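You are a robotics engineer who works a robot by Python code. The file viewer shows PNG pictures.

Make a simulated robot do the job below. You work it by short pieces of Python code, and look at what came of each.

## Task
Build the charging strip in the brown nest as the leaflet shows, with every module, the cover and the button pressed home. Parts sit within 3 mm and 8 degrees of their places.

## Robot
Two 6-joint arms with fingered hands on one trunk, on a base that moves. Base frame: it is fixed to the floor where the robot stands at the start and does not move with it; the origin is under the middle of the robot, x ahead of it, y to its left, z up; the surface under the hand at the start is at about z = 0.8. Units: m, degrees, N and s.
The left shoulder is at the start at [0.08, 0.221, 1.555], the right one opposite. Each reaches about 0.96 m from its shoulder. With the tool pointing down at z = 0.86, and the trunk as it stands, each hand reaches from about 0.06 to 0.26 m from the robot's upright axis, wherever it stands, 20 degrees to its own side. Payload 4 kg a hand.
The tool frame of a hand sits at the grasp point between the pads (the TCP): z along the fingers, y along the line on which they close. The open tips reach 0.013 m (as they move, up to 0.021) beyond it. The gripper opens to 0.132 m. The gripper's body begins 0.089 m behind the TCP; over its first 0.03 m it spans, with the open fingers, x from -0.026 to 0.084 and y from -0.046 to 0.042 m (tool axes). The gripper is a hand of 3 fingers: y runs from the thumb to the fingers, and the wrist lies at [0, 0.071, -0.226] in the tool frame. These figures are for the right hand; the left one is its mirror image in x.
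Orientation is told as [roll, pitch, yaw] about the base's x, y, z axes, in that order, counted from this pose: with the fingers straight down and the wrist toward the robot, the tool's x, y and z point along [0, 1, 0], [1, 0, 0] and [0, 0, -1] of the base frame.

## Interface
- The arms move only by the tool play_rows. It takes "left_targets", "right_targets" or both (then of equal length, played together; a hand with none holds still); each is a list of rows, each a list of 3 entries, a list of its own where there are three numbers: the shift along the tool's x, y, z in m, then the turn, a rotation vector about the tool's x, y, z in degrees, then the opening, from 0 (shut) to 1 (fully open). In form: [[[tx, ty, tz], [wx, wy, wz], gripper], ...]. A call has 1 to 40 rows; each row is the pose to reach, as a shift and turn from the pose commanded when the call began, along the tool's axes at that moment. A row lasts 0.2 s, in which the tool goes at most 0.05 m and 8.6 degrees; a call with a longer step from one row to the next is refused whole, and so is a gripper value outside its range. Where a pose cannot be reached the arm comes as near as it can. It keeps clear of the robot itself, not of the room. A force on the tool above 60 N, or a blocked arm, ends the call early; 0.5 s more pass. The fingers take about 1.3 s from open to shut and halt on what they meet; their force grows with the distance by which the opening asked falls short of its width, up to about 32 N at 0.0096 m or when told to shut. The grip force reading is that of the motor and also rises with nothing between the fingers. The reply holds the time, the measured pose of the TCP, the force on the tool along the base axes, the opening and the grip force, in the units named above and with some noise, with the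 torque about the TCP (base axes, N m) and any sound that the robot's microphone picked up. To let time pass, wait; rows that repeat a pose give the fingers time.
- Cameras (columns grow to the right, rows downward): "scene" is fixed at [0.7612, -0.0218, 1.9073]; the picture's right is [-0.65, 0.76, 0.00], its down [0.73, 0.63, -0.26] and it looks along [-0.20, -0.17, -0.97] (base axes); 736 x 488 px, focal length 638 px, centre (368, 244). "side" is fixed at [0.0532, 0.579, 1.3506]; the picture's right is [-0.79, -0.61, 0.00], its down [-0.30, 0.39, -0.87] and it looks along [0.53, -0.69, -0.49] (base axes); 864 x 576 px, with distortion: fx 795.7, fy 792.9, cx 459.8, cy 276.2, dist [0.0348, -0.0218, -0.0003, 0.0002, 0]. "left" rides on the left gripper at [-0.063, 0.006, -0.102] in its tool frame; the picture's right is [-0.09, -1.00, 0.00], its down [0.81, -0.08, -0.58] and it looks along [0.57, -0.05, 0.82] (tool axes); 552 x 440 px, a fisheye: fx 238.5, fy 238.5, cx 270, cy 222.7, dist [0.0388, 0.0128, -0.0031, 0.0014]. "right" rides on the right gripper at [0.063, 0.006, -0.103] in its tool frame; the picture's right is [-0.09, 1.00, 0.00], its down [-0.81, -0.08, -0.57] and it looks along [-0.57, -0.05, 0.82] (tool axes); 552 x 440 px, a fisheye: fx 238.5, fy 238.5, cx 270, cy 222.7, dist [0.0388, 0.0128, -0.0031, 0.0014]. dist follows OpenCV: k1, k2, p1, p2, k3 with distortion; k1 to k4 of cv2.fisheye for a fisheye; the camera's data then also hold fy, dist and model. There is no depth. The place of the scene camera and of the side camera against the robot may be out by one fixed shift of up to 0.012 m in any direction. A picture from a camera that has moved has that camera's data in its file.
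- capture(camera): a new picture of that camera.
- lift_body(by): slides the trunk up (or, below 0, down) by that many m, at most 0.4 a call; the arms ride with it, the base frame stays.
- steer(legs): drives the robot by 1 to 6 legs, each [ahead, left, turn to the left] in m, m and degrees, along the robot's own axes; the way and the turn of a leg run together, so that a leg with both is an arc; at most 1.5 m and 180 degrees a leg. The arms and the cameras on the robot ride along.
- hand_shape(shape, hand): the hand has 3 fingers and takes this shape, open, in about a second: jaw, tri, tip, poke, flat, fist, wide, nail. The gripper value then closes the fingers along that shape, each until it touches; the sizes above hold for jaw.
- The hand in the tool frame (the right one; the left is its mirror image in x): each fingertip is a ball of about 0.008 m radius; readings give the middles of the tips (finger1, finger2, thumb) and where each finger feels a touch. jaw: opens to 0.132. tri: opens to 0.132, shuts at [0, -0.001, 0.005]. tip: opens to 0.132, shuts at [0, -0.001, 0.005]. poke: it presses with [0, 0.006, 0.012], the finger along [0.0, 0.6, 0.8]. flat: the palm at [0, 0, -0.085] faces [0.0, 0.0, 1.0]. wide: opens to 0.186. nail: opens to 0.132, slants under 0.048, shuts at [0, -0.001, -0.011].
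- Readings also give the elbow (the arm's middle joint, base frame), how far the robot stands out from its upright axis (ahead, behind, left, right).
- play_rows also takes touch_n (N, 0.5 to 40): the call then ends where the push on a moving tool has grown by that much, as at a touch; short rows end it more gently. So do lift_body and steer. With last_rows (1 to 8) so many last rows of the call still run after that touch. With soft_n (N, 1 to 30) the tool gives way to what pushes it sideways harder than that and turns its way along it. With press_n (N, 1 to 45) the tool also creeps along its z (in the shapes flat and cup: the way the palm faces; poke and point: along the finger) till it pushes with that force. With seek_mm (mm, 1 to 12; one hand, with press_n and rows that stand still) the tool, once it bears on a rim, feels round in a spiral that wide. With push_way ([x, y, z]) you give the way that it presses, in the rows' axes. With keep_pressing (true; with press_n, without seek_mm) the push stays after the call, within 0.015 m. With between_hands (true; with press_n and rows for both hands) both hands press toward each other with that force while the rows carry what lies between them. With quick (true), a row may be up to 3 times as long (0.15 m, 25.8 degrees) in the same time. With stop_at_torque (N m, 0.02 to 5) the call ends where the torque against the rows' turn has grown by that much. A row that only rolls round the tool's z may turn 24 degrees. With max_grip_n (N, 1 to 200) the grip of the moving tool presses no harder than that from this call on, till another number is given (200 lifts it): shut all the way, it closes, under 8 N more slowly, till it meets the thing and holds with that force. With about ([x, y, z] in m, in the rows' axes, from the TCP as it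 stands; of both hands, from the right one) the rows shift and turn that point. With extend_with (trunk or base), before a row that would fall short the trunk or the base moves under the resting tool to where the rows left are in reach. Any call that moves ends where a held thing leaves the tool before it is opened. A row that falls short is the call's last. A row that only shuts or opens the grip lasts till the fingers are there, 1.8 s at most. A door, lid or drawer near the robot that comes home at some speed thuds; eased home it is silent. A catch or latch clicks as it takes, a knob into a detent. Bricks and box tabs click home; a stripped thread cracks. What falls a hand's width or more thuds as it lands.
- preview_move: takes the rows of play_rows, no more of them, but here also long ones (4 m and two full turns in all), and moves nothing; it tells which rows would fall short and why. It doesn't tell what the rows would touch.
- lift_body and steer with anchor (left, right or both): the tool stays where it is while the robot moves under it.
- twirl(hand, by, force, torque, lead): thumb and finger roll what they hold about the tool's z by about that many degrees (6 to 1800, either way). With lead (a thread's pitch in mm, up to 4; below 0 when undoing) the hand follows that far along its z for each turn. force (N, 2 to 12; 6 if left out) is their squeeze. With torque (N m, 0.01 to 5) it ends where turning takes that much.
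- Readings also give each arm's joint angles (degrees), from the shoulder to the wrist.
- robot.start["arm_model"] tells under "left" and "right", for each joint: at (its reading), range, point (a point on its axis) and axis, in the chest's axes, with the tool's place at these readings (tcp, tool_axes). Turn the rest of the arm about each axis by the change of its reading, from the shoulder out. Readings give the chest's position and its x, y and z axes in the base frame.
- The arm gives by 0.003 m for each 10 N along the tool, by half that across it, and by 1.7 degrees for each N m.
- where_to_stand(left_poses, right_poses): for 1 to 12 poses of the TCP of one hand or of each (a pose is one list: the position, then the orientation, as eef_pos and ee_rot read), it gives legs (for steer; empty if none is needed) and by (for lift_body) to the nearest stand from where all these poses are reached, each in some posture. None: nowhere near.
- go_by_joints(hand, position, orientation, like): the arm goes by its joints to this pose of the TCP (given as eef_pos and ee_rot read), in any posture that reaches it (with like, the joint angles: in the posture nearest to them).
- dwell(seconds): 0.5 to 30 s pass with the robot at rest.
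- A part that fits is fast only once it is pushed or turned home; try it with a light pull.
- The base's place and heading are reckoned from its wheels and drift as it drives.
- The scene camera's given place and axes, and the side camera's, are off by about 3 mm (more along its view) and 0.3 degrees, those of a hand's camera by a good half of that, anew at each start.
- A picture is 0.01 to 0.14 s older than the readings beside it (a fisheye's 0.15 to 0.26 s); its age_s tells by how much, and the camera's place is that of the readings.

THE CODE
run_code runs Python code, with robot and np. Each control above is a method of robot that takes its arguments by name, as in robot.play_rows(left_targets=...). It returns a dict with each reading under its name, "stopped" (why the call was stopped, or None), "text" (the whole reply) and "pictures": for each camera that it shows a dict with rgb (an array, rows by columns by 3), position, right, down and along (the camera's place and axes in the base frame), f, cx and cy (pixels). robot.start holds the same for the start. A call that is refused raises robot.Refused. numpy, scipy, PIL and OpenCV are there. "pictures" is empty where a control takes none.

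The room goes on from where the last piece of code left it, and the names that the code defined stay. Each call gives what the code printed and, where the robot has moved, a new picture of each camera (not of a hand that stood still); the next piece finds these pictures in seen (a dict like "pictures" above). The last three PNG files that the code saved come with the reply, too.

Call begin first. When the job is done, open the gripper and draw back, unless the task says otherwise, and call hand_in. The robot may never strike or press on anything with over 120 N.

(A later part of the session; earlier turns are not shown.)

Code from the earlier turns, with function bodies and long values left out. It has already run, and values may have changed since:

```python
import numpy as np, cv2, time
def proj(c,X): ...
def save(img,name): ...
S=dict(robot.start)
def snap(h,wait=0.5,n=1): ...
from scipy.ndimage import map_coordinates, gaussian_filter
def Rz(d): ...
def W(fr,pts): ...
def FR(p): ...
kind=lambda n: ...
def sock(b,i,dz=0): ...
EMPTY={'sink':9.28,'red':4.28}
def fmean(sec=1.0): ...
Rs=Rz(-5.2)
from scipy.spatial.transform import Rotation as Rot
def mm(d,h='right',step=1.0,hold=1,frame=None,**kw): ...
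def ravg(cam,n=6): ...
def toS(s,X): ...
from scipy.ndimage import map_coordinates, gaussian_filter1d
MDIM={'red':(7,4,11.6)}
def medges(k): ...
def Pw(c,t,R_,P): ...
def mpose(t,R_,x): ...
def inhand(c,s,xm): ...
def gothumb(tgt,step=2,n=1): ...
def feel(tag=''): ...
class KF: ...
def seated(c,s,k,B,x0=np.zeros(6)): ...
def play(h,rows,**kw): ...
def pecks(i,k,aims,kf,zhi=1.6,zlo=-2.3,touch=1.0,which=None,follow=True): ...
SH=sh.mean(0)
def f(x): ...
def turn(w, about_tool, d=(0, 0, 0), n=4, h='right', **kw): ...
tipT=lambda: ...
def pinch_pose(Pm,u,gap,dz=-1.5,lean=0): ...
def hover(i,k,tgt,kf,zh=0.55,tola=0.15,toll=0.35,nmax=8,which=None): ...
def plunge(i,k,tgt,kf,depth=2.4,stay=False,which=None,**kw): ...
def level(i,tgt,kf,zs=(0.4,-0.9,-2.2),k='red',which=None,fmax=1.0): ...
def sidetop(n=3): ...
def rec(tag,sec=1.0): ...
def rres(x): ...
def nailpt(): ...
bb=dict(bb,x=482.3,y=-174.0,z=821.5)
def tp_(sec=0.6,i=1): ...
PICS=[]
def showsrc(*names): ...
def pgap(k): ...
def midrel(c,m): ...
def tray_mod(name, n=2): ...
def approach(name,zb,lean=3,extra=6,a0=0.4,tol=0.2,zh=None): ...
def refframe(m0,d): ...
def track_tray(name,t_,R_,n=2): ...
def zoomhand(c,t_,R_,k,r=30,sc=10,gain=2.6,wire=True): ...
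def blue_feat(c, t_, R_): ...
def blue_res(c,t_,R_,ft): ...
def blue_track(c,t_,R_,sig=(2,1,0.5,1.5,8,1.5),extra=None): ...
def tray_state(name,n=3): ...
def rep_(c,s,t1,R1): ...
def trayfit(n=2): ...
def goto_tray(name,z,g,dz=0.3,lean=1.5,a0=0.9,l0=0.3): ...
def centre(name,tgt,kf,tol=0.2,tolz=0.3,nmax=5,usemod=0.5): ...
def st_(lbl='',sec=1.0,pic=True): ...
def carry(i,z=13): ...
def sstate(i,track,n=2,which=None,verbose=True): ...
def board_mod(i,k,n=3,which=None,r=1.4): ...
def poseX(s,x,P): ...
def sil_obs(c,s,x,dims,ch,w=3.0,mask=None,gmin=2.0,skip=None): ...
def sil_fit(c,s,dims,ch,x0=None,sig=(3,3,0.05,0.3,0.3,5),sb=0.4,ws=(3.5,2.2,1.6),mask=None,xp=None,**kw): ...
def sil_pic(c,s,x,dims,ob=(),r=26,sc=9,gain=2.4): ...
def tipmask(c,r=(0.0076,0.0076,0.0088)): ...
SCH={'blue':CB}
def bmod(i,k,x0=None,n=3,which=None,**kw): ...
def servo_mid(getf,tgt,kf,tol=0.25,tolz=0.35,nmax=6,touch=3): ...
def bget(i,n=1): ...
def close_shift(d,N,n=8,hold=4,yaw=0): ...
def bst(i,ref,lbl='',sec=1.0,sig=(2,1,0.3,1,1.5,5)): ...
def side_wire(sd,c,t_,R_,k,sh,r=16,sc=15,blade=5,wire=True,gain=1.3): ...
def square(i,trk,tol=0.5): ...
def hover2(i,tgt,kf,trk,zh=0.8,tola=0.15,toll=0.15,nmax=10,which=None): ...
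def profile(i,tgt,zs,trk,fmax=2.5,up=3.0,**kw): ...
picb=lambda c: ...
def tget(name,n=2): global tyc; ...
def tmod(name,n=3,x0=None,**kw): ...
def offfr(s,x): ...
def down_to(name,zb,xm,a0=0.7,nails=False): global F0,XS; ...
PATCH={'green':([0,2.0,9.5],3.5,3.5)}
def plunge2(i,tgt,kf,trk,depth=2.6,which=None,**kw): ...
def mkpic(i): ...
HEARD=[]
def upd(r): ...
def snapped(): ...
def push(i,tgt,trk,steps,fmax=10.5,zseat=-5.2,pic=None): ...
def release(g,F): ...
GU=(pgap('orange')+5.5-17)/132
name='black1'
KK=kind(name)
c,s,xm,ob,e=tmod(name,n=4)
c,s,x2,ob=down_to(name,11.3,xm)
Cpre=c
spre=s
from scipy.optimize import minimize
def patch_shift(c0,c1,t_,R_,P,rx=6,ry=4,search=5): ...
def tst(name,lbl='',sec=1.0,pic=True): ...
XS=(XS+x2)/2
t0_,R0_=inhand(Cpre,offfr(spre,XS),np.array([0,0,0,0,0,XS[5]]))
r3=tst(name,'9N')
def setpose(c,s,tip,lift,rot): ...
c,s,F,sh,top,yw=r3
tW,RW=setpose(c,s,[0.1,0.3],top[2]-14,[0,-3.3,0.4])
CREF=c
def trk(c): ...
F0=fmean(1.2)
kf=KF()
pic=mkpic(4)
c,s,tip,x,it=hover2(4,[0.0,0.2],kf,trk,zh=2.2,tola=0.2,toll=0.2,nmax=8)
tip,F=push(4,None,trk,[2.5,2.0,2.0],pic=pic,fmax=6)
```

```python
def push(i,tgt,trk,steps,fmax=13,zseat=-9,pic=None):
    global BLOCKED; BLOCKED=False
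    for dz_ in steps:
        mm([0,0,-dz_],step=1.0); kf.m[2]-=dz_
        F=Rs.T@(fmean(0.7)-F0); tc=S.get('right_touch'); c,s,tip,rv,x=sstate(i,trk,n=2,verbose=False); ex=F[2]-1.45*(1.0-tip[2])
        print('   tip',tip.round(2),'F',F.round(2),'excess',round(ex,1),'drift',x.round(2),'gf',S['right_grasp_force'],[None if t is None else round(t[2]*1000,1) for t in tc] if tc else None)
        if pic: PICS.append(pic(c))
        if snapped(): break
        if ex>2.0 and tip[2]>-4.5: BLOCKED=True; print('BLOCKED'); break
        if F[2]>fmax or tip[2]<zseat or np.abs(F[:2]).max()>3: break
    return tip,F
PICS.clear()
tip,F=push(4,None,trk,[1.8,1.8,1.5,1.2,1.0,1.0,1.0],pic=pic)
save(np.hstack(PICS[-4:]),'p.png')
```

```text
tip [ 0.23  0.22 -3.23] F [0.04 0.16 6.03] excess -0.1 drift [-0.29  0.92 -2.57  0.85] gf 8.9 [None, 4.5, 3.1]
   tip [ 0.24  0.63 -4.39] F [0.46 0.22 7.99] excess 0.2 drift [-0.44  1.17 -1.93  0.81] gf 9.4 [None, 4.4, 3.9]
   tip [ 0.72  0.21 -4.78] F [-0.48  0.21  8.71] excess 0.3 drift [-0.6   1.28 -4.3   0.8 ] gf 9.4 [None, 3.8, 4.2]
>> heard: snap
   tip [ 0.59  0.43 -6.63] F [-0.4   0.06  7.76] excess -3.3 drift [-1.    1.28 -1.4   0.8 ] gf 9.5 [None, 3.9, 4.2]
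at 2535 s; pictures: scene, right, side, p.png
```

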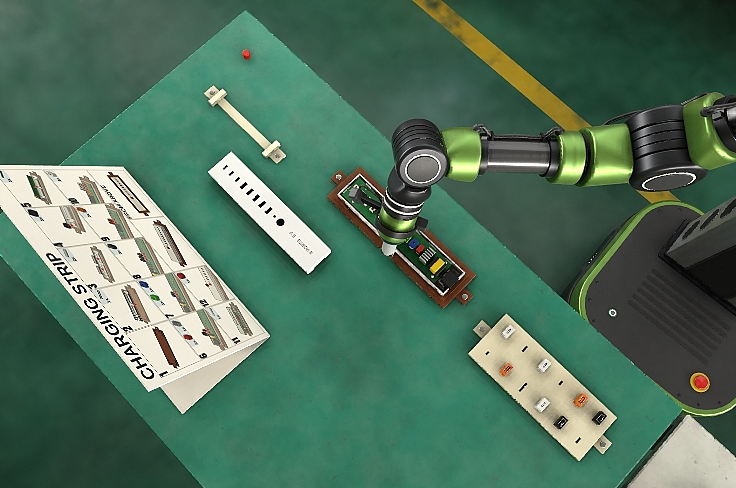

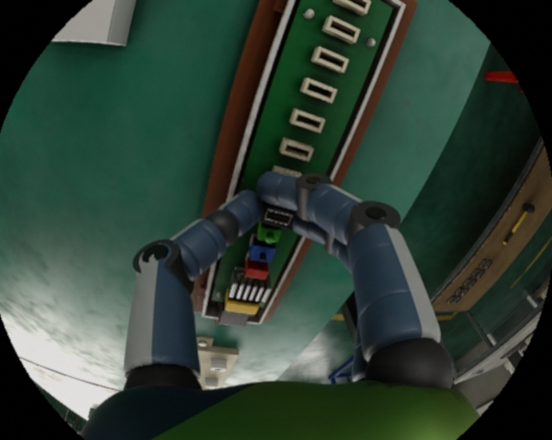

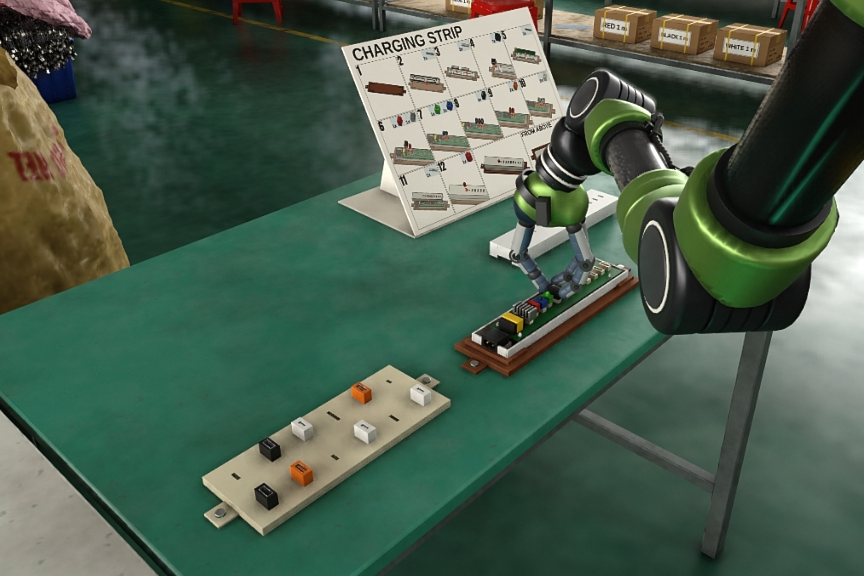

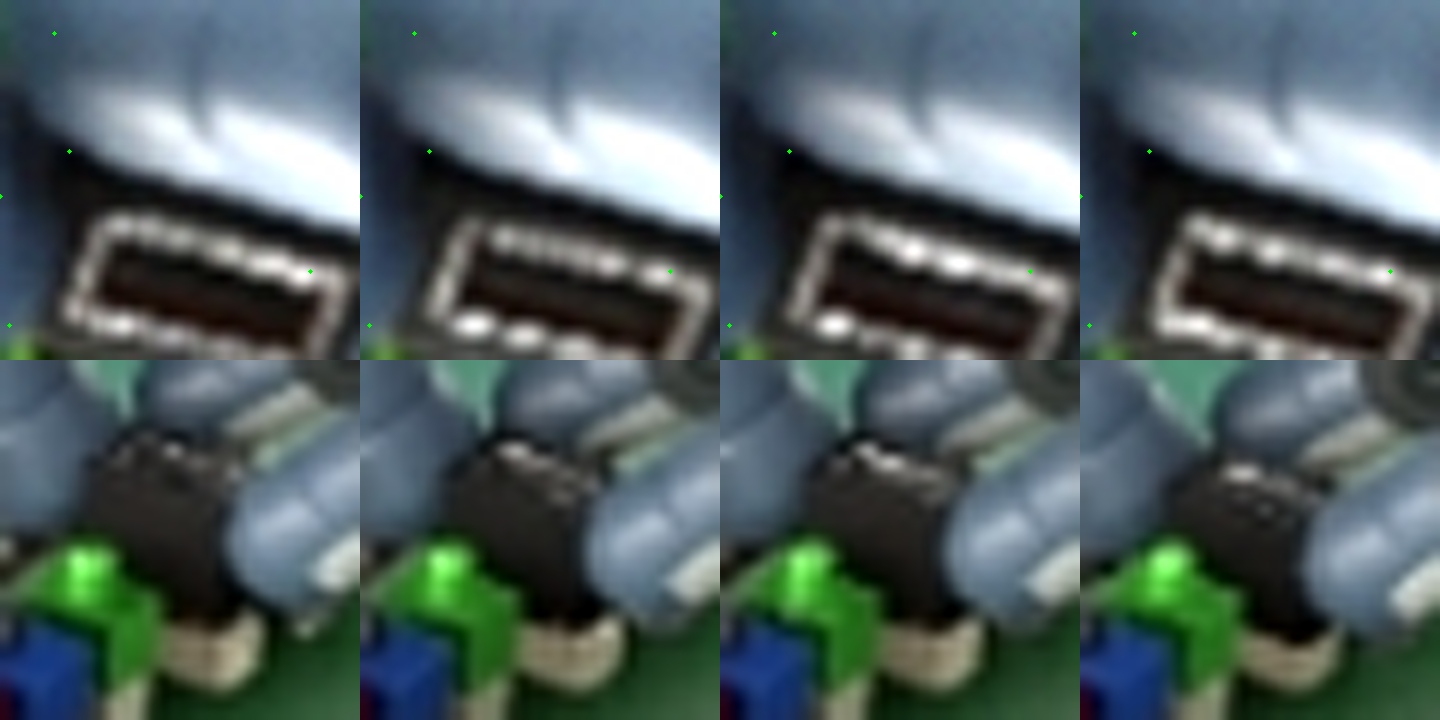

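```python
def finish(i,F):
    HEARD.clear(); release(GU+0.005,F)
    c,s=bget(i,3); x=np.zeros(6); print('heard since',HEARD)
    return np.hstack([sil_pic(c,s,x,MDIM[KK],r=30,sc=6),mkpic(i)(c)[360:]])
def pick(nm,a0=1.4,zb=11.3):
    global name,KK,Cpre,XS,t0_,R0_,RES
    name=nm; KK=kind(nm)
    goto_tray(name,30,GU,dz=-0.3,lean=3,a0=a0,l0=0)
    c,s,xm,ob,e=tmod(name,n=4); print(xm.round(2),round(e,2),len(ob))
    assert len(ob)>30 and e<0.6 and np.abs(xm[:2]).max()<2
    c,s,x2,ob=down_to(name,zb,xm,a0=a0); Cpre=c
    assert np.abs(x2[:2]-XS[:2]).max()<0.7
    p_=[sil_pic(c,s,x2,MDIM[KK],ob,r=26,sc=8,gain=2)]
    XS=(XS+x2)/2; t0_,R0_=inhand(c,offfr(s,XS),np.array([0,0,0,0,0,XS[5]])); PICS.clear()
    close_shift([0.4,0.2,0],3,yaw=0.3); r1=tst(name,'3N')
    mm([np.clip(-r1[4][0]*0.5,-0.7,0.7),np.clip(-r1[4][1]*0.5,-0.5,0.5),2.5],step=0.8); r2=tst(name,'up',pic=False)
    close_shift([0.6+np.clip(0.4*r2[2][0],-0.5,0.6),0.1,0],9,yaw=1,n=6); r3=tst(name,'9N')
    RES=(r1,r2,r3); return np.hstack(p_+PICS)
im1=finish(4,F)
im2=pick('black2'); save(im1,'q.png'); save(im2,'p.png')
```

```text
unloaded [0.32 0.5  2.18]
open [-0.37 -0.05 -0.46] None
heard since []
[-0.15  0.01  0.    0.13 -0.06  0.27 -0.29] 0.18 61
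  mid [ 1.31 -0.47 29.85] F [ 0.1  0.5 -0.5] None
  mid [ 1.76 -0.1  18.32] F [0.3 0.2 0.5] None
  module [-0.18  0.06  0.    0.19  0.05  0.13 -0.37] 0.34 58
  mid [ 1.85 -0.15 18.4 ] F [-0.   0.7 -0.6] None
  mid [ 1.21 -0.23 11.15] F [-0.5  0.3  0.6] None
  module [-0.22  0.02  0.    0.23  0.25  0.09 -0.4 ] 0.34 60 mid [ 1.19 -0.22 11.11]
3N mid [ 1.24 -0.2  11.11] F [ 0.   -0.22  0.09] gf 2.8 shift [-0.5  -0.07  0.38  0.93] top [-0.47 -0.07 14.  ] yaw 0.5 touch z [None, 5.2, 3.8]
up mid [ 1.69  0.58 13.34] F [ 0.27  0.09 -0.09] gf 2.5 shift [-0.51 -0.13  0.28  0.93] top [-0.02  0.66 16.22] yaw 0.5 touch z [None, 4.8, 3.7]
9N mid [ 2.59  0.29 13.68] F [-0.05 -0.02 -0.01] gf 9.5 shift [-1.47 -0.55  0.94  0.84] top [-0.08 -0.1  16.57] yaw 2.1 touch z [None, 5.1, 3.9]
at 2568 s; pictures: scene, right, side, q.png, p.png
```

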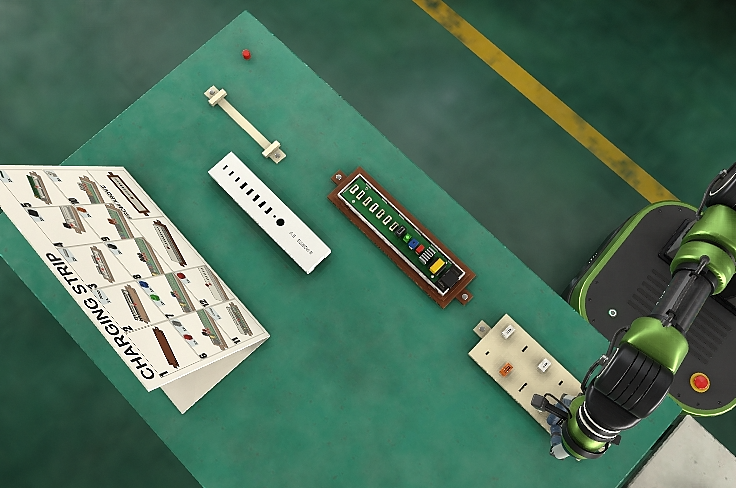

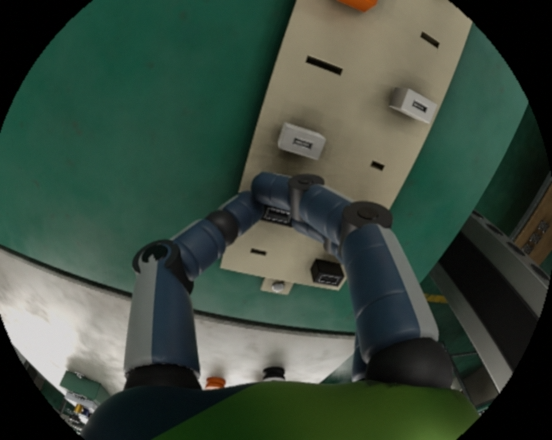

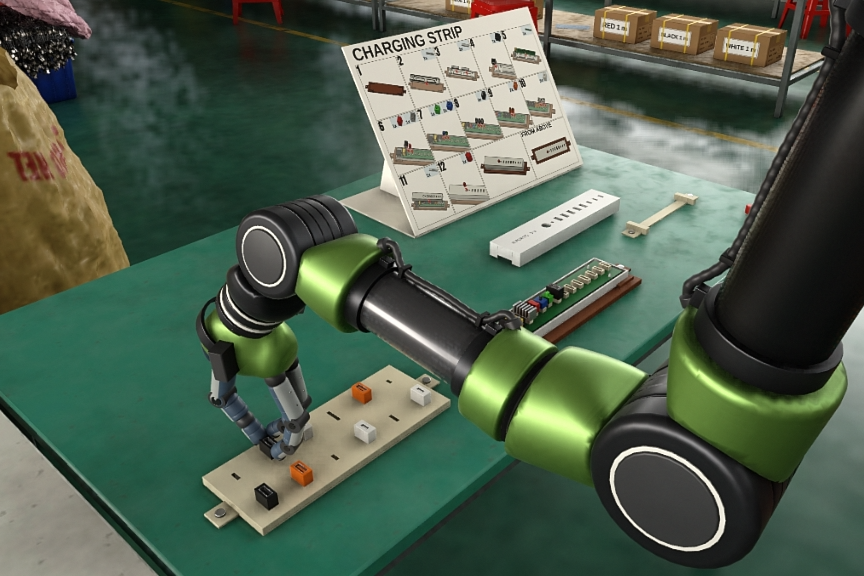

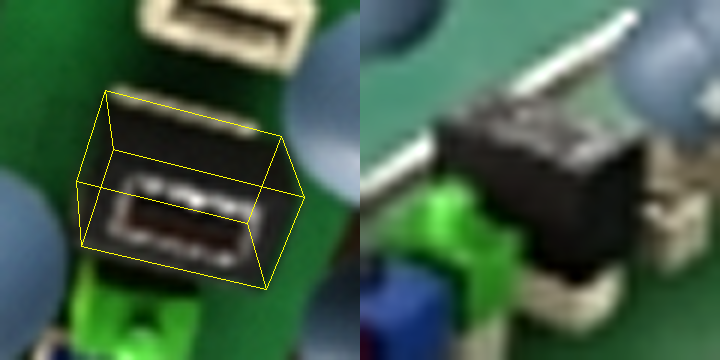

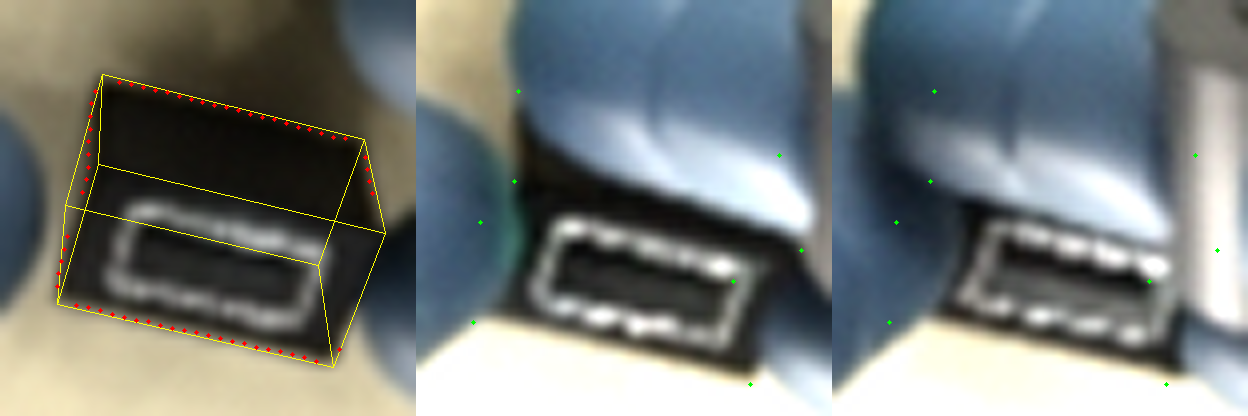

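```python
print(S['right_fingertips'])
def place(i,tip0,rot,tgt=(0.0,0.15)):
    global tW,RW,CREF,F0,kf,pic
    c,s,F,sh,top,yw=RES[2]
    tW,RW=setpose(c,s,tip0,top[2]-14,rot); CREF=c; HEARD.clear()
    mm([0,0,16],step=1.2); c,s=tget(name,3); sb=trk(c); print('spring-back',sb.round(2)); EMPTY[name]=6.28
    assert np.abs(sb[:2]).max()<0.5 and sb[3]>0.7
    carry(i,z=14); F0=fmean(1.2)
    c,s,tip,rv,x=square(i,trk); kf=KF(); kf.obs(tip); pic=mkpic(i); PICS.clear(); PICS.append(pic(c))
    assert np.abs(x[:2]).max()<0.8
    kf.go([tgt[0],tgt[1],3.5],step=1.5,touch_n=2.5)
    c,s,tip,x,it=hover2(i,list(tgt),kf,trk,zh=2.2,tola=0.2,toll=0.2,nmax=8); print('hover',tip.round(2),it,kf.m.round(2))
    tip,F=push(i,None,trk,[2.5,2.0,2.0,1.8,1.8,1.5,1.2,1.0,1.0,1.0],pic=pic)
    save(np.hstack([PICS[0],PICS[len(PICS)//2],PICS[-1]]),'p.png'); return tip,F
tip,F=place(5,[0.15,-0.05],[0,-1.0,1.2])
```

```text
[[0.0114, -0.0015, 0.0024], [-0.0123, 0.0173, 0.0048], [-0.0004, -0.0132, 0.0041]]
spring-back [0.35 0.08 0.13 0.96]
tip [-0.73  2.2   8.36] rot [ 0.1  0.1 -0.1] drift [ 0.55  0.5  -1.14  0.66] gf 8.8 fit 331 0.13
hover [0.04 0.05 2.42] 4 [0.01 0.07 2.31]
   tip [-0.12  0.85  0.42] F [-0.39 -0.09  2.01] excess 1.2 drift [ 1.01  0.74 -1.01  0.58] gf 8.5 [None, 5.5, 3.9]
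   tip [-0.04  0.24 -0.51] F [-0.31  0.3   4.65] excess 2.5 drift [ 0.04  0.93 -1.91  0.66] gf 8.7 [None, 5.1, 4.1]
BLOCKED
at 2592 s; pictures: scene, right, side, p.png
```

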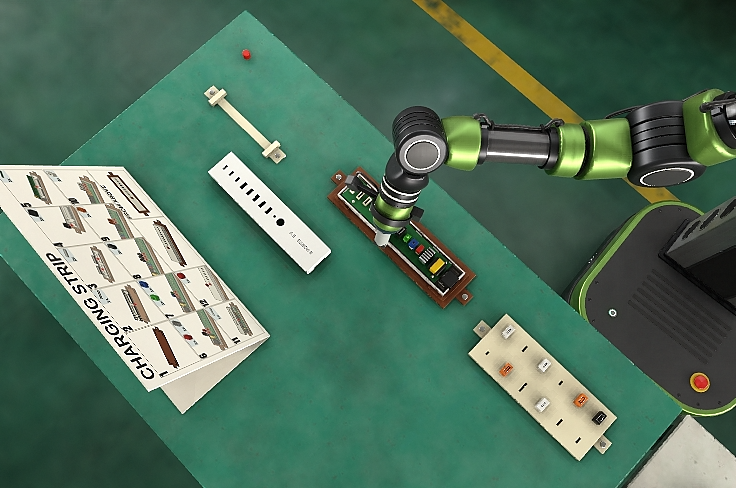

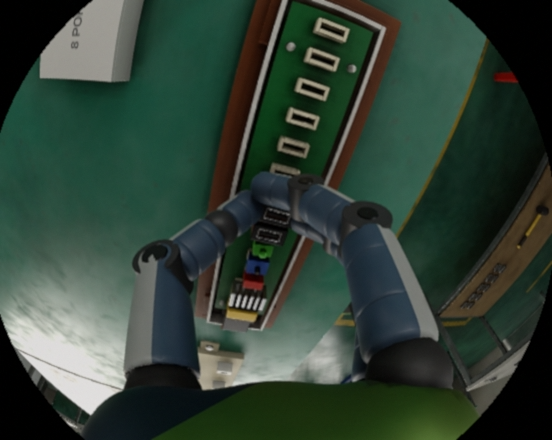

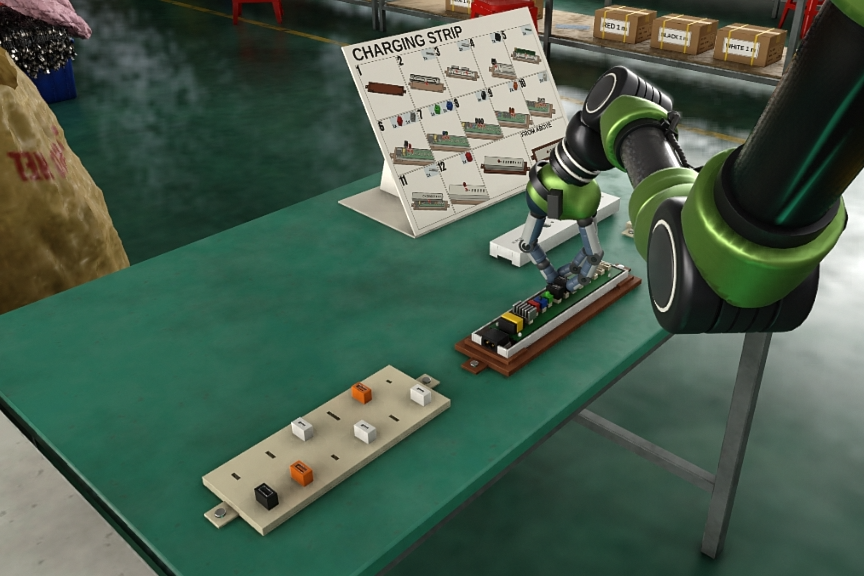

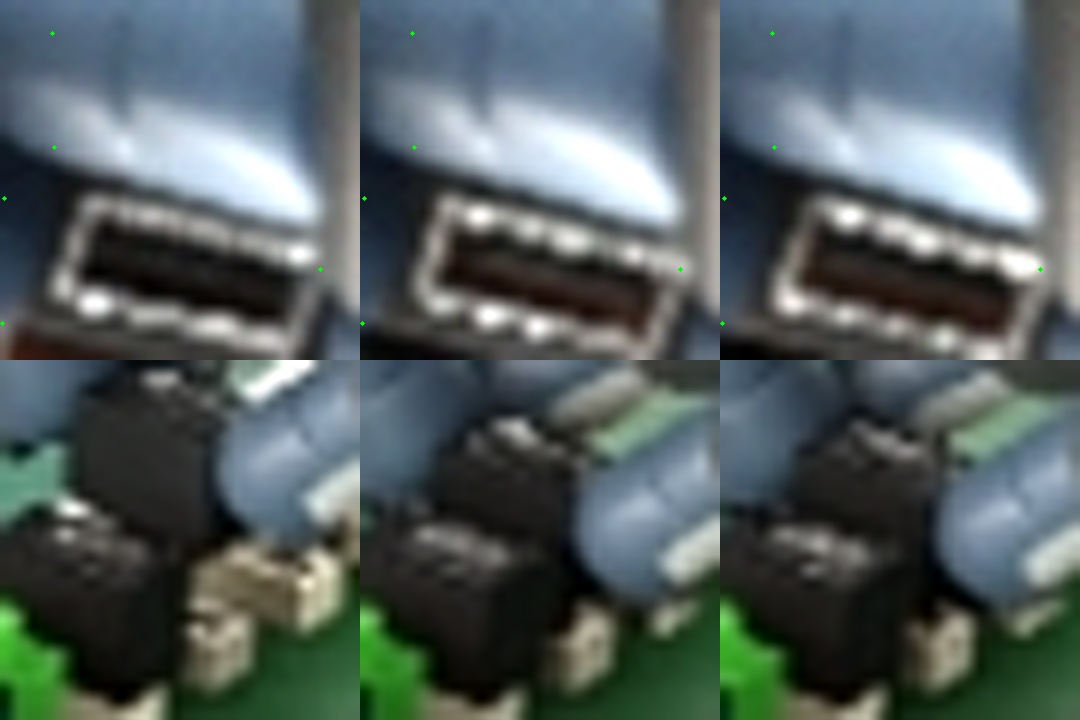

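```python
PICS.clear()
mm([0,0,2.2],step=1); F=Rs.T@(fmean(0.8)-F0); c,s,tip,rv,x=sstate(5,trk); print(F.round(2))
mm([-0.9,-0.2,0],step=0.5); F=Rs.T@(fmean(0.8)-F0); c,s,tip,rv,x=sstate(5,trk); print(F.round(2)); PICS.append(pic(c))
tip,F=push(5,None,trk,[1.5,1.5,1.5],pic=pic)
save(np.hstack(PICS),'p.png')
```

```text
tip [-0.28  0.3   0.12] rot [0.2 0.1 0.1] drift [ 0.6   0.52 -1.27  0.64] gf 8.8 fit 303 0.15
[-0.   -0.3   0.18]
tip [-0.25  0.27  0.17] rot [0.2 0.1 0. ] drift [ 0.62  0.49 -1.13  0.66] gf 9.3 fit 306 0.15
[ 0.13 -0.16  0.49]
   tip [-0.4   0.32 -0.22] F [ 0.73 -0.36  2.93] excess 1.2 drift [ 0.85  0.71 -1.82  0.59] gf 8.3 [None, 5.2, 3.7]
   tip [-0.52  0.33 -0.83] F [ 0.33 -0.21  4.85] excess 2.2 drift [ 0.49  0.92 -1.84  0.6 ] gf 9.1 [None, 5.2, 4.4]
BLOCKED
at 2600 s; pictures: scene, side, p.png
```

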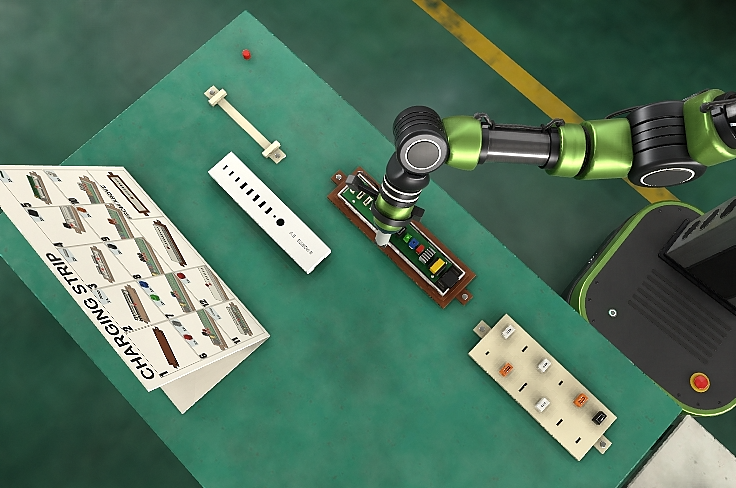

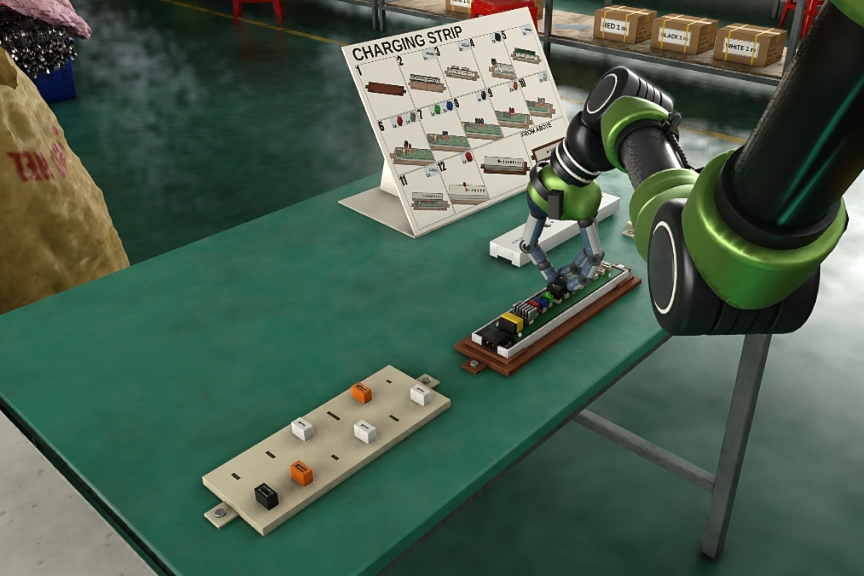

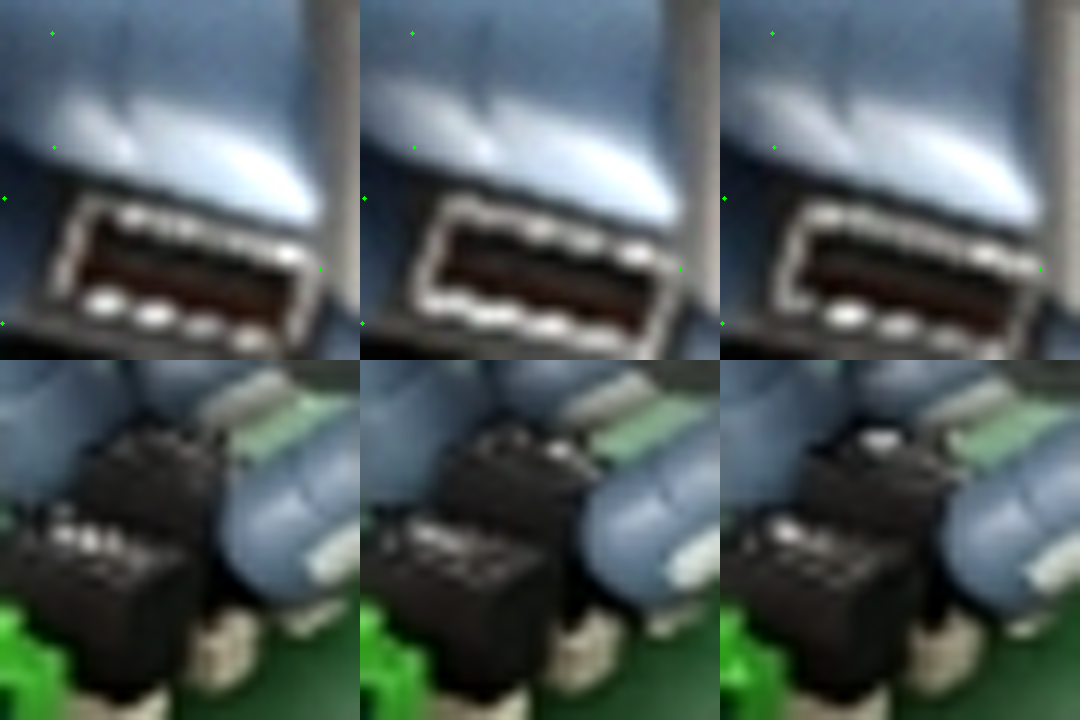

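```python
def lg(i,lbl='',sec=0.8):
    F=Rs.T@(fmean(sec)-F0); c,s,tip,rv,x=sstate(i,trk,verbose=False)
    s0=sock(bb,i); print(lbl,'tip',tip.round(2),'F',F.round(2),'socket in world',toS(s0,W(FR(s),[[0,0,0]])[0]).round(2),round(s['yaw'],2),'hand',toS(s0,c['tp']).round(2),'drift',x.round(2)); return c,s,tip,F
lg(5,'now')
mm([0,0,2.3],step=1); lg(5,'eased')
for it in range(2):
    mm([-0.7,0,0],step=0.5); lg(5,'shift')
```

```text
now tip [-0.51  0.32 -0.82] F [ 0.02 -0.24  4.72] socket in world [ 0.35 -0.84  0.12] -5.23 hand [ 4.88 -5.58 20.02] drift [ 0.41  0.9  -1.8   0.62]
eased tip [-0.65  0.47 -0.53] F [ 0.5  -0.58  2.67] socket in world [ 0.06 -0.81  0.14] -5.22 hand [ 4.46 -5.42 20.32] drift [ 1.09  0.65 -1.39  0.6 ]
shift tip [-0.68  0.39 -0.28] F [ 0.64 -0.26  0.49] socket in world [ 0.55 -0.01 -0.02] -5.22 hand [ 4.9  -4.68 20.42] drift [ 0.95  0.53 -1.28  0.65]
shift tip [-0.79  0.44 -0.41] F [ 0.71 -0.18  1.49] socket in world [ 0.35  0.01 -0.09] -5.19 hand [ 4.59 -4.6  20.22] drift [ 0.38  0.72 -2.81  0.58]
at 2607 s; pictures: scene, side
```

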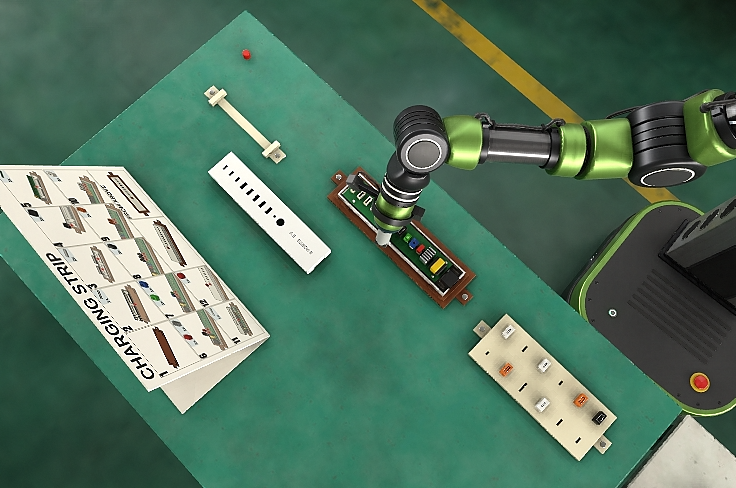

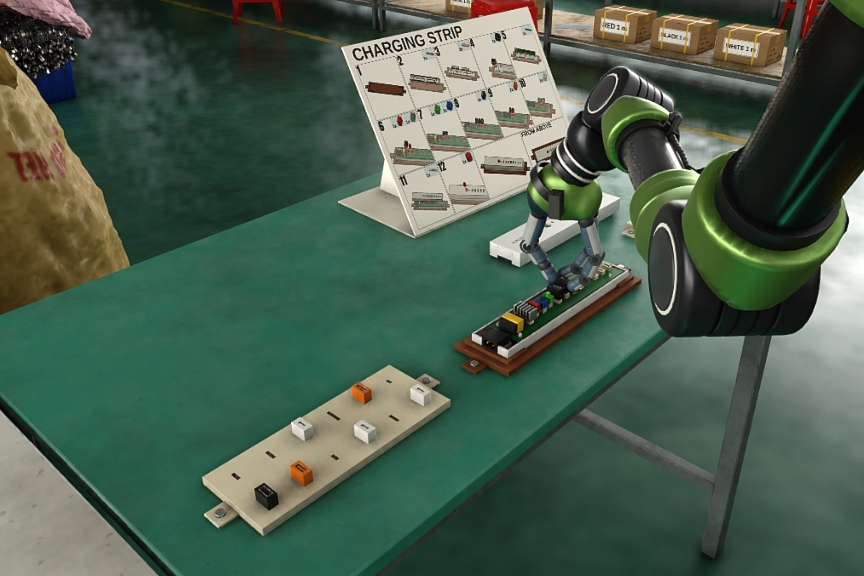

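```python
mm([0,0,3],step=1); lg(5,'up3'); mm([0,0,5],step=2); lg(5,'up8')
mm([0,-33,0],step=5); c,s,tip,F=lg(7,'over7'); kf=KF(); kf.obs(tip)
sd=ravg('side',10); save(np.hstack([side_wire(sd,c,tW,RW,KK,np.array(SH),r=20,sc=12,wire=False,gain=2),side_wire(sd,c,tW,RW,KK,np.array(SH),r=20,sc=12,blade=6,gain=2),zoomhand(c,tW,RW,KK,r=30,sc=8,gain=3)]),'p.png')
print(S['right_fingertips'],S.get('right_touch'))
```

```text
up3 tip [-1.53  0.41  1.33] F [ 0.48 -0.43 -0.06] socket in world [ 0.09 -1.25 -0.63] -5.22 hand [ 3.61 -5.9  21.42] drift [ 0.69  0.4  -0.99  0.65]
up8 tip [-1.06  0.42  6.95] F [ 0.14 -0.48  0.28] socket in world [ 0.98 -1.    0.37] -5.28 hand [ 4.99 -5.67 28.02] drift [ 0.69  0.6  -2.53  0.68]
over7 tip [-1.17 -0.    7.42] F [-0.2  -0.4   0.28] socket in world [-0.34 -0.5  -0.88] -5.24 hand [ 3.54 -5.59 27.24] drift [ 0.72  0.63 -1.85  0.66]
[[0.0114, -0.0015, 0.0024], [-0.0127, 0.0158, 0.0052], [-0.0002, -0.0132, 0.0044]] None
at 2615 s; pictures: scene, right, side, p.png
```

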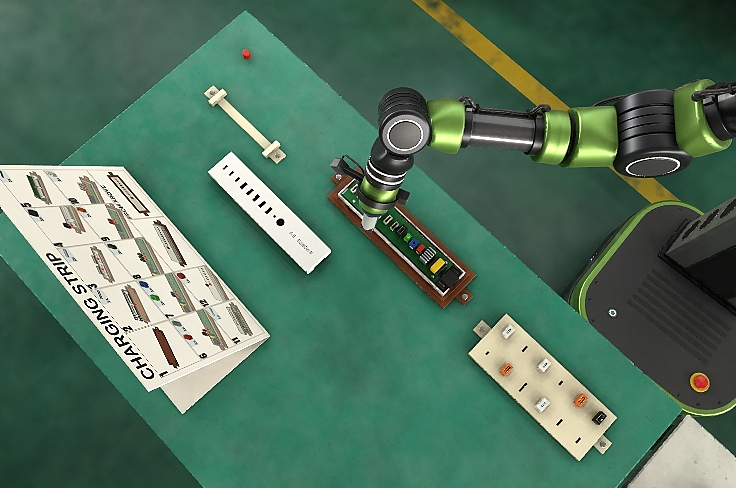

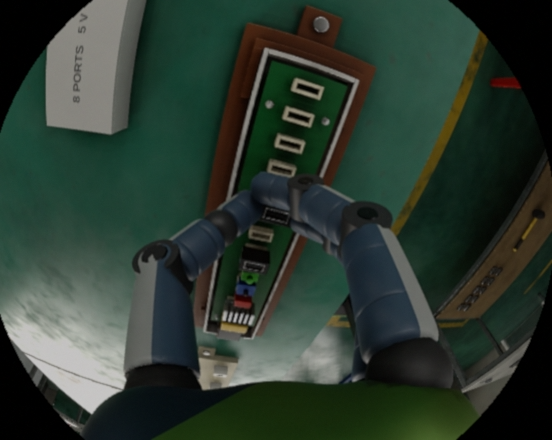

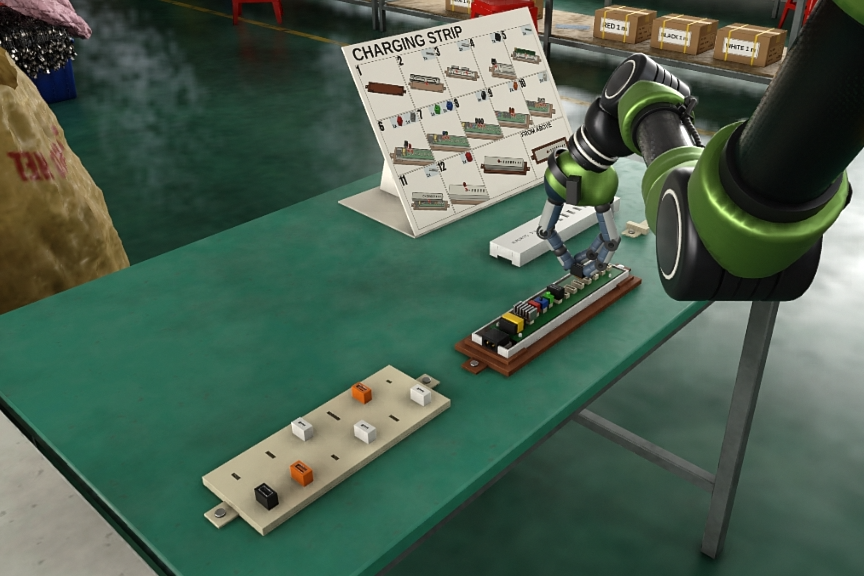

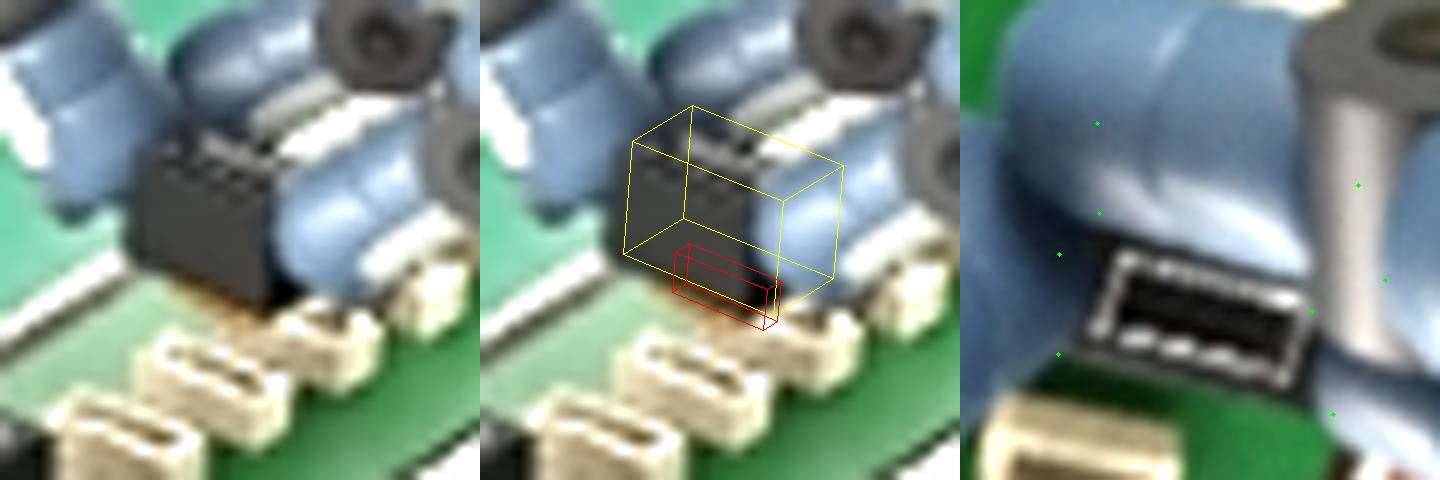

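```python
F0=fmean(1.2); kf.go([-0.6,-0.4,3],step=2,touch_n=2.5)
for tg in ([-0.6,-0.5],[-0.6,-1.2]):
    ok,tp2=plunge2(7,tg,kf,trk,tola=0.3,toll=0.25,nmax=6,zh=1.3,depth=3.3)
    if ok: break
```

```text
7 hover [-0.51 -0.59  1.11] 5 to [-1.12 -0.44 -1.78] F [0.03 0.15 1.13] drift0 [ 0.64  0.58 -1.84  0.74] drift [ 1.07  0.63 -1.84  0.74] blocked
7 hover [-0.83 -1.19  1.33] 2 to [-0.87 -1.18 -0.08] F [-0.22  0.33  5.08] drift0 [ 0.68  0.58 -1.65  0.73] drift [ 0.47  1.14 -1.3   0.77] blocked
at 2630 s; pictures: scene, right, side
```

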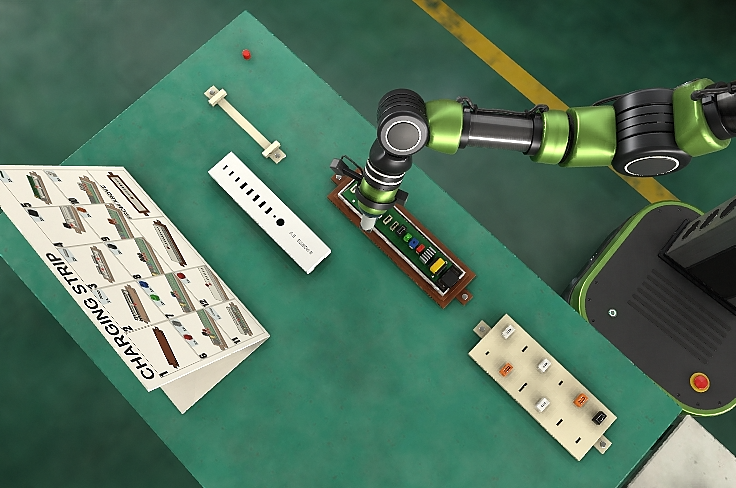

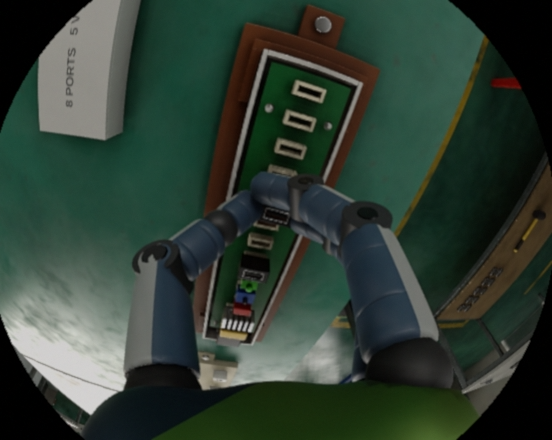

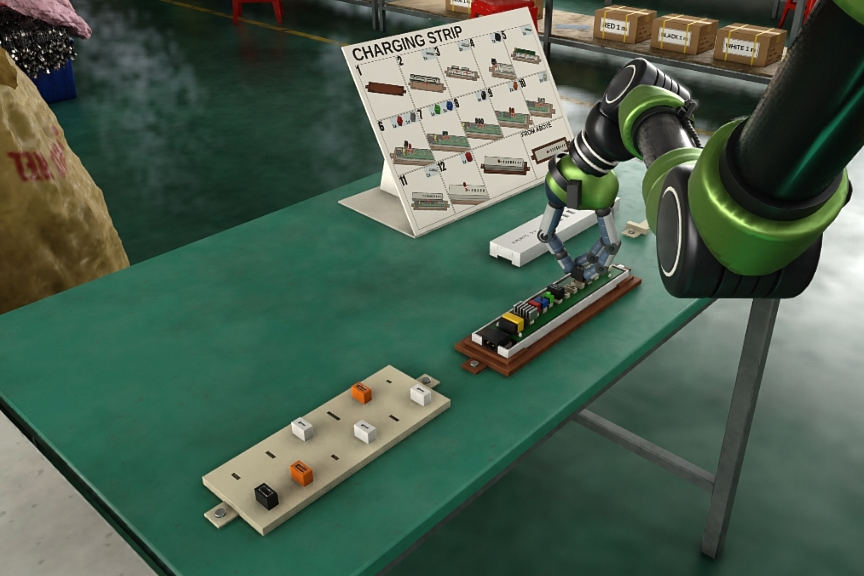

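```python
ok,tp2=plunge2(7,[-0.35,-0.35],kf,trk,tola=0.25,toll=0.2,nmax=7,zh=1.5,depth=3.3)
if ok:
    mm([0,0,5],step=2); mm([0,33,0],step=4,touch_n=2.5); c,s,tip,F=lg(5,'over5'); kf=KF(); kf.obs(tip); PICS.clear(); HEARD.clear()
    kf.go([-0.35,-0.35,4],step=1.5,touch_n=2.5)
    c,s,tip,x,it=hover2(5,[-0.35,-0.35],kf,trk,zh=2.8,tola=0.2,toll=0.2,nmax=8); print('hover',tip.round(2),it,kf.m.round(2))
    for dz_ in (2.3,1.8,1.8): mm([0,0,-dz_],step=1.0); lg(5,'push')
```

```text
7 hover [ 0.02 -0.45  1.5 ] 6 to [-0.62 -0.36 -0.49] F [-0.28 -0.19  2.09] drift0 [ 0.77  0.61 -2.89  0.7 ] drift [ 0.39  0.82 -0.33  0.66] blocked
at 2639 s; pictures: scene, side
```

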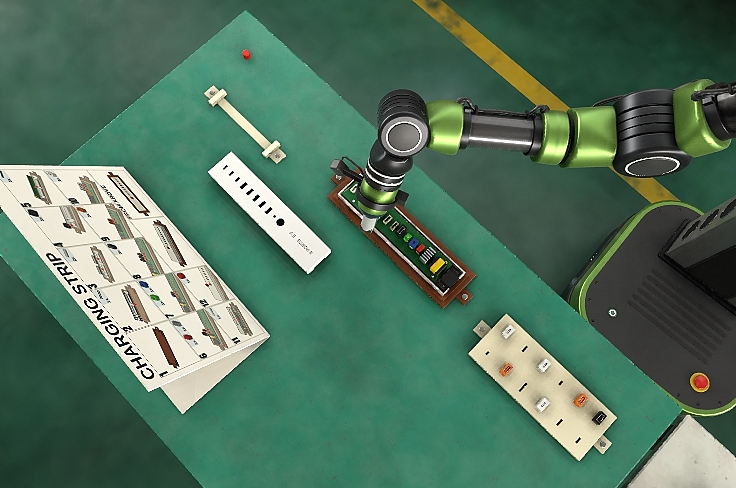

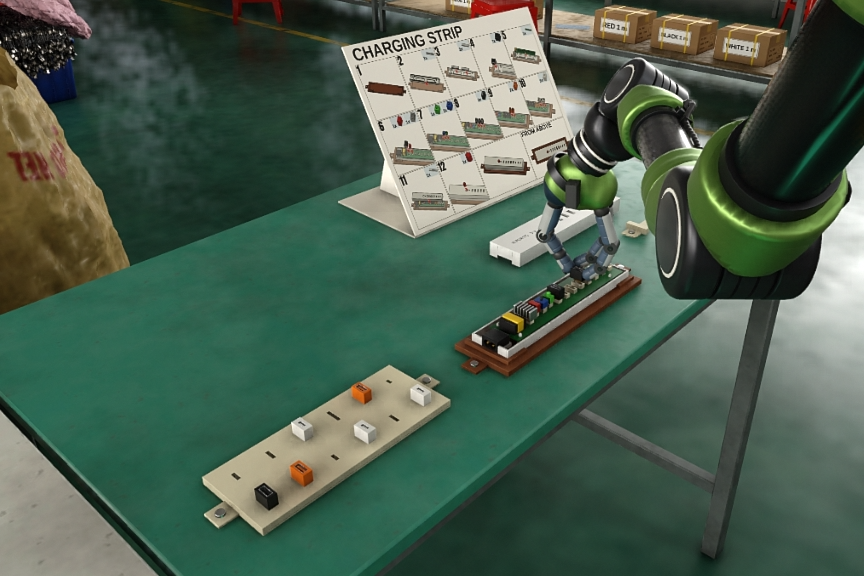

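```python
for tg in ([-1.35,-0.3],[-1.9,-0.3],[-1.35,0.2]):
    ok,tp2=plunge2(7,tg,kf,trk,tola=0.25,toll=0.2,nmax=7,zh=1.5,depth=3.2)
```

```text
7 hover [-1.5  -0.17  1.54] 1 to [-1.62 -0.07 -0.46] F [0.53 0.14 1.59] drift0 [ 0.73  0.63 -3.41  0.7 ] drift [ 0.35  0.89 -1.62  0.71] blocked
7 hover [-1.84 -0.31  2.06] 1 to [-1.99 -0.21 -0.06] F [0.73 0.08 1.83] drift0 [ 0.85  0.68 -3.57  0.7 ] drift [ 0.28  0.96 -1.73  0.72] blocked
7 hover [-1.16  0.14  1.4 ] 2 to [-1.47  0.04 -1.23] F [0.25 0.21 0.38] drift0 [ 0.73  0.69 -3.44  0.72] drift [ 1.04  0.7  -2.72  0.73] FREE
at 2652 s; pictures: scene, side
```

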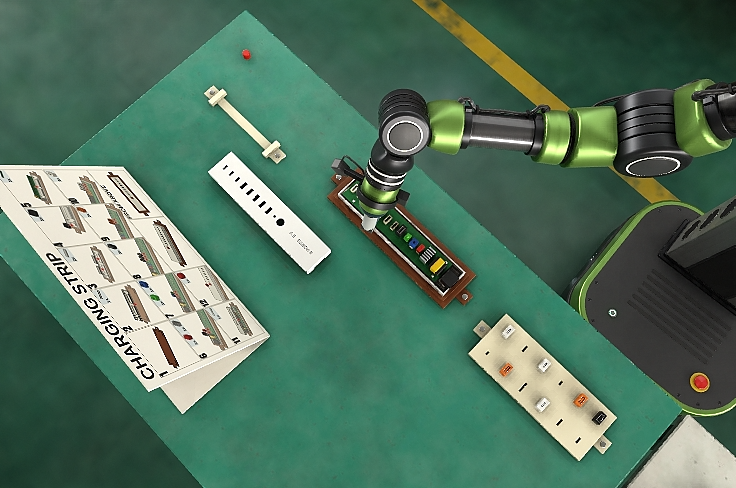

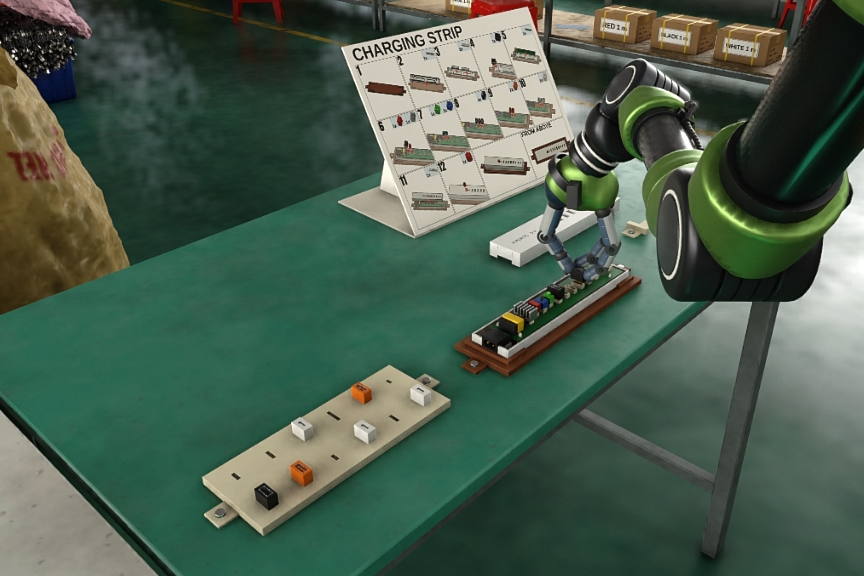

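```python
mm([0,0,5],step=2); 
tW,RW=mpose(tW,RW,np.array([1.0,0.1,-0.7,0,0,-2.0])); CREF=snap('right',n=3)
mm([0,33,0],step=4,touch_n=2.5); c,s,tip,rv,x=square(5,trk); kf=KF(); kf.obs(tip); PICS.clear(); HEARD.clear(); F0=fmean(1.2)
kf.go([0,0,3.5],step=1.5,touch_n=2.5)
c,s,tip,x,it=hover2(5,[0,0],kf,trk,zh=2.2,tola=0.15,toll=0.2,nmax=8); print('hover',tip.round(2),it,kf.m.round(2))
tip,F=push(5,None,trk,[2.5,2.0,2.0,1.8,1.8,1.5,1.2,1.0,1.0,1.0],pic=pic)
save(np.hstack([PICS[0],PICS[len(PICS)//2],PICS[-1]]),'p.png')
```

```text
tip [-0.38  0.67  6.75] rot [-0.2 -0.  -0.2] drift [ 0.    0.01 -0.29  0.98] gf 9.1 fit 323 0.13
hover [0.08 0.2  1.7 ] 7 [0.05 0.13 2.06]
   tip [-0.43  0.33  0.43] F [0.37 0.16 0.71] excess -0.1 drift [-0.16  0.06  1.02  0.91] gf 9.4 [None, 5.8, 4.4]
   tip [-0.01  0.19 -1.26] F [-0.51  0.07  2.91] excess -0.4 drift [-0.1   0.28 -0.74  0.93] gf 8.6 [None, 4.7, 4.7]
   tip [-0.21  0.45 -1.76] F [0.08 0.07 4.7 ] excess 0.7 drift [-0.19  0.53 -0.09  0.91] gf 8.9 [None, 4.7, 3.2]
   tip [-0.05  0.2  -3.16] F [-0.29  0.39  6.09] excess 0.1 drift [-0.52  0.57 -0.58  0.95] gf 8.9 [None, 4.9, 4.0]
   tip [ 0.3  -0.25 -4.26] F [-0.73  0.36  7.66] excess 0.0 drift [-0.48  0.67 -1.55  0.96] gf 9.1 [None, 5.0, 4.0]
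   tip [ 0.36  0.46 -4.85] F [-0.91 -0.01  8.37] excess -0.1 drift [-0.57  0.91 -2.06  0.92] gf 9.1 [None, 4.9, 4.5]
>> heard: snap
   tip [ 0.32  0.38 -6.87] F [-0.13 -0.13  7.15] excess -4.3 drift [-0.71  0.68 -0.1   0.94] gf 9.6 [None, 4.8, 4.6]
at 2682 s; pictures: scene, right, side, p.png
```

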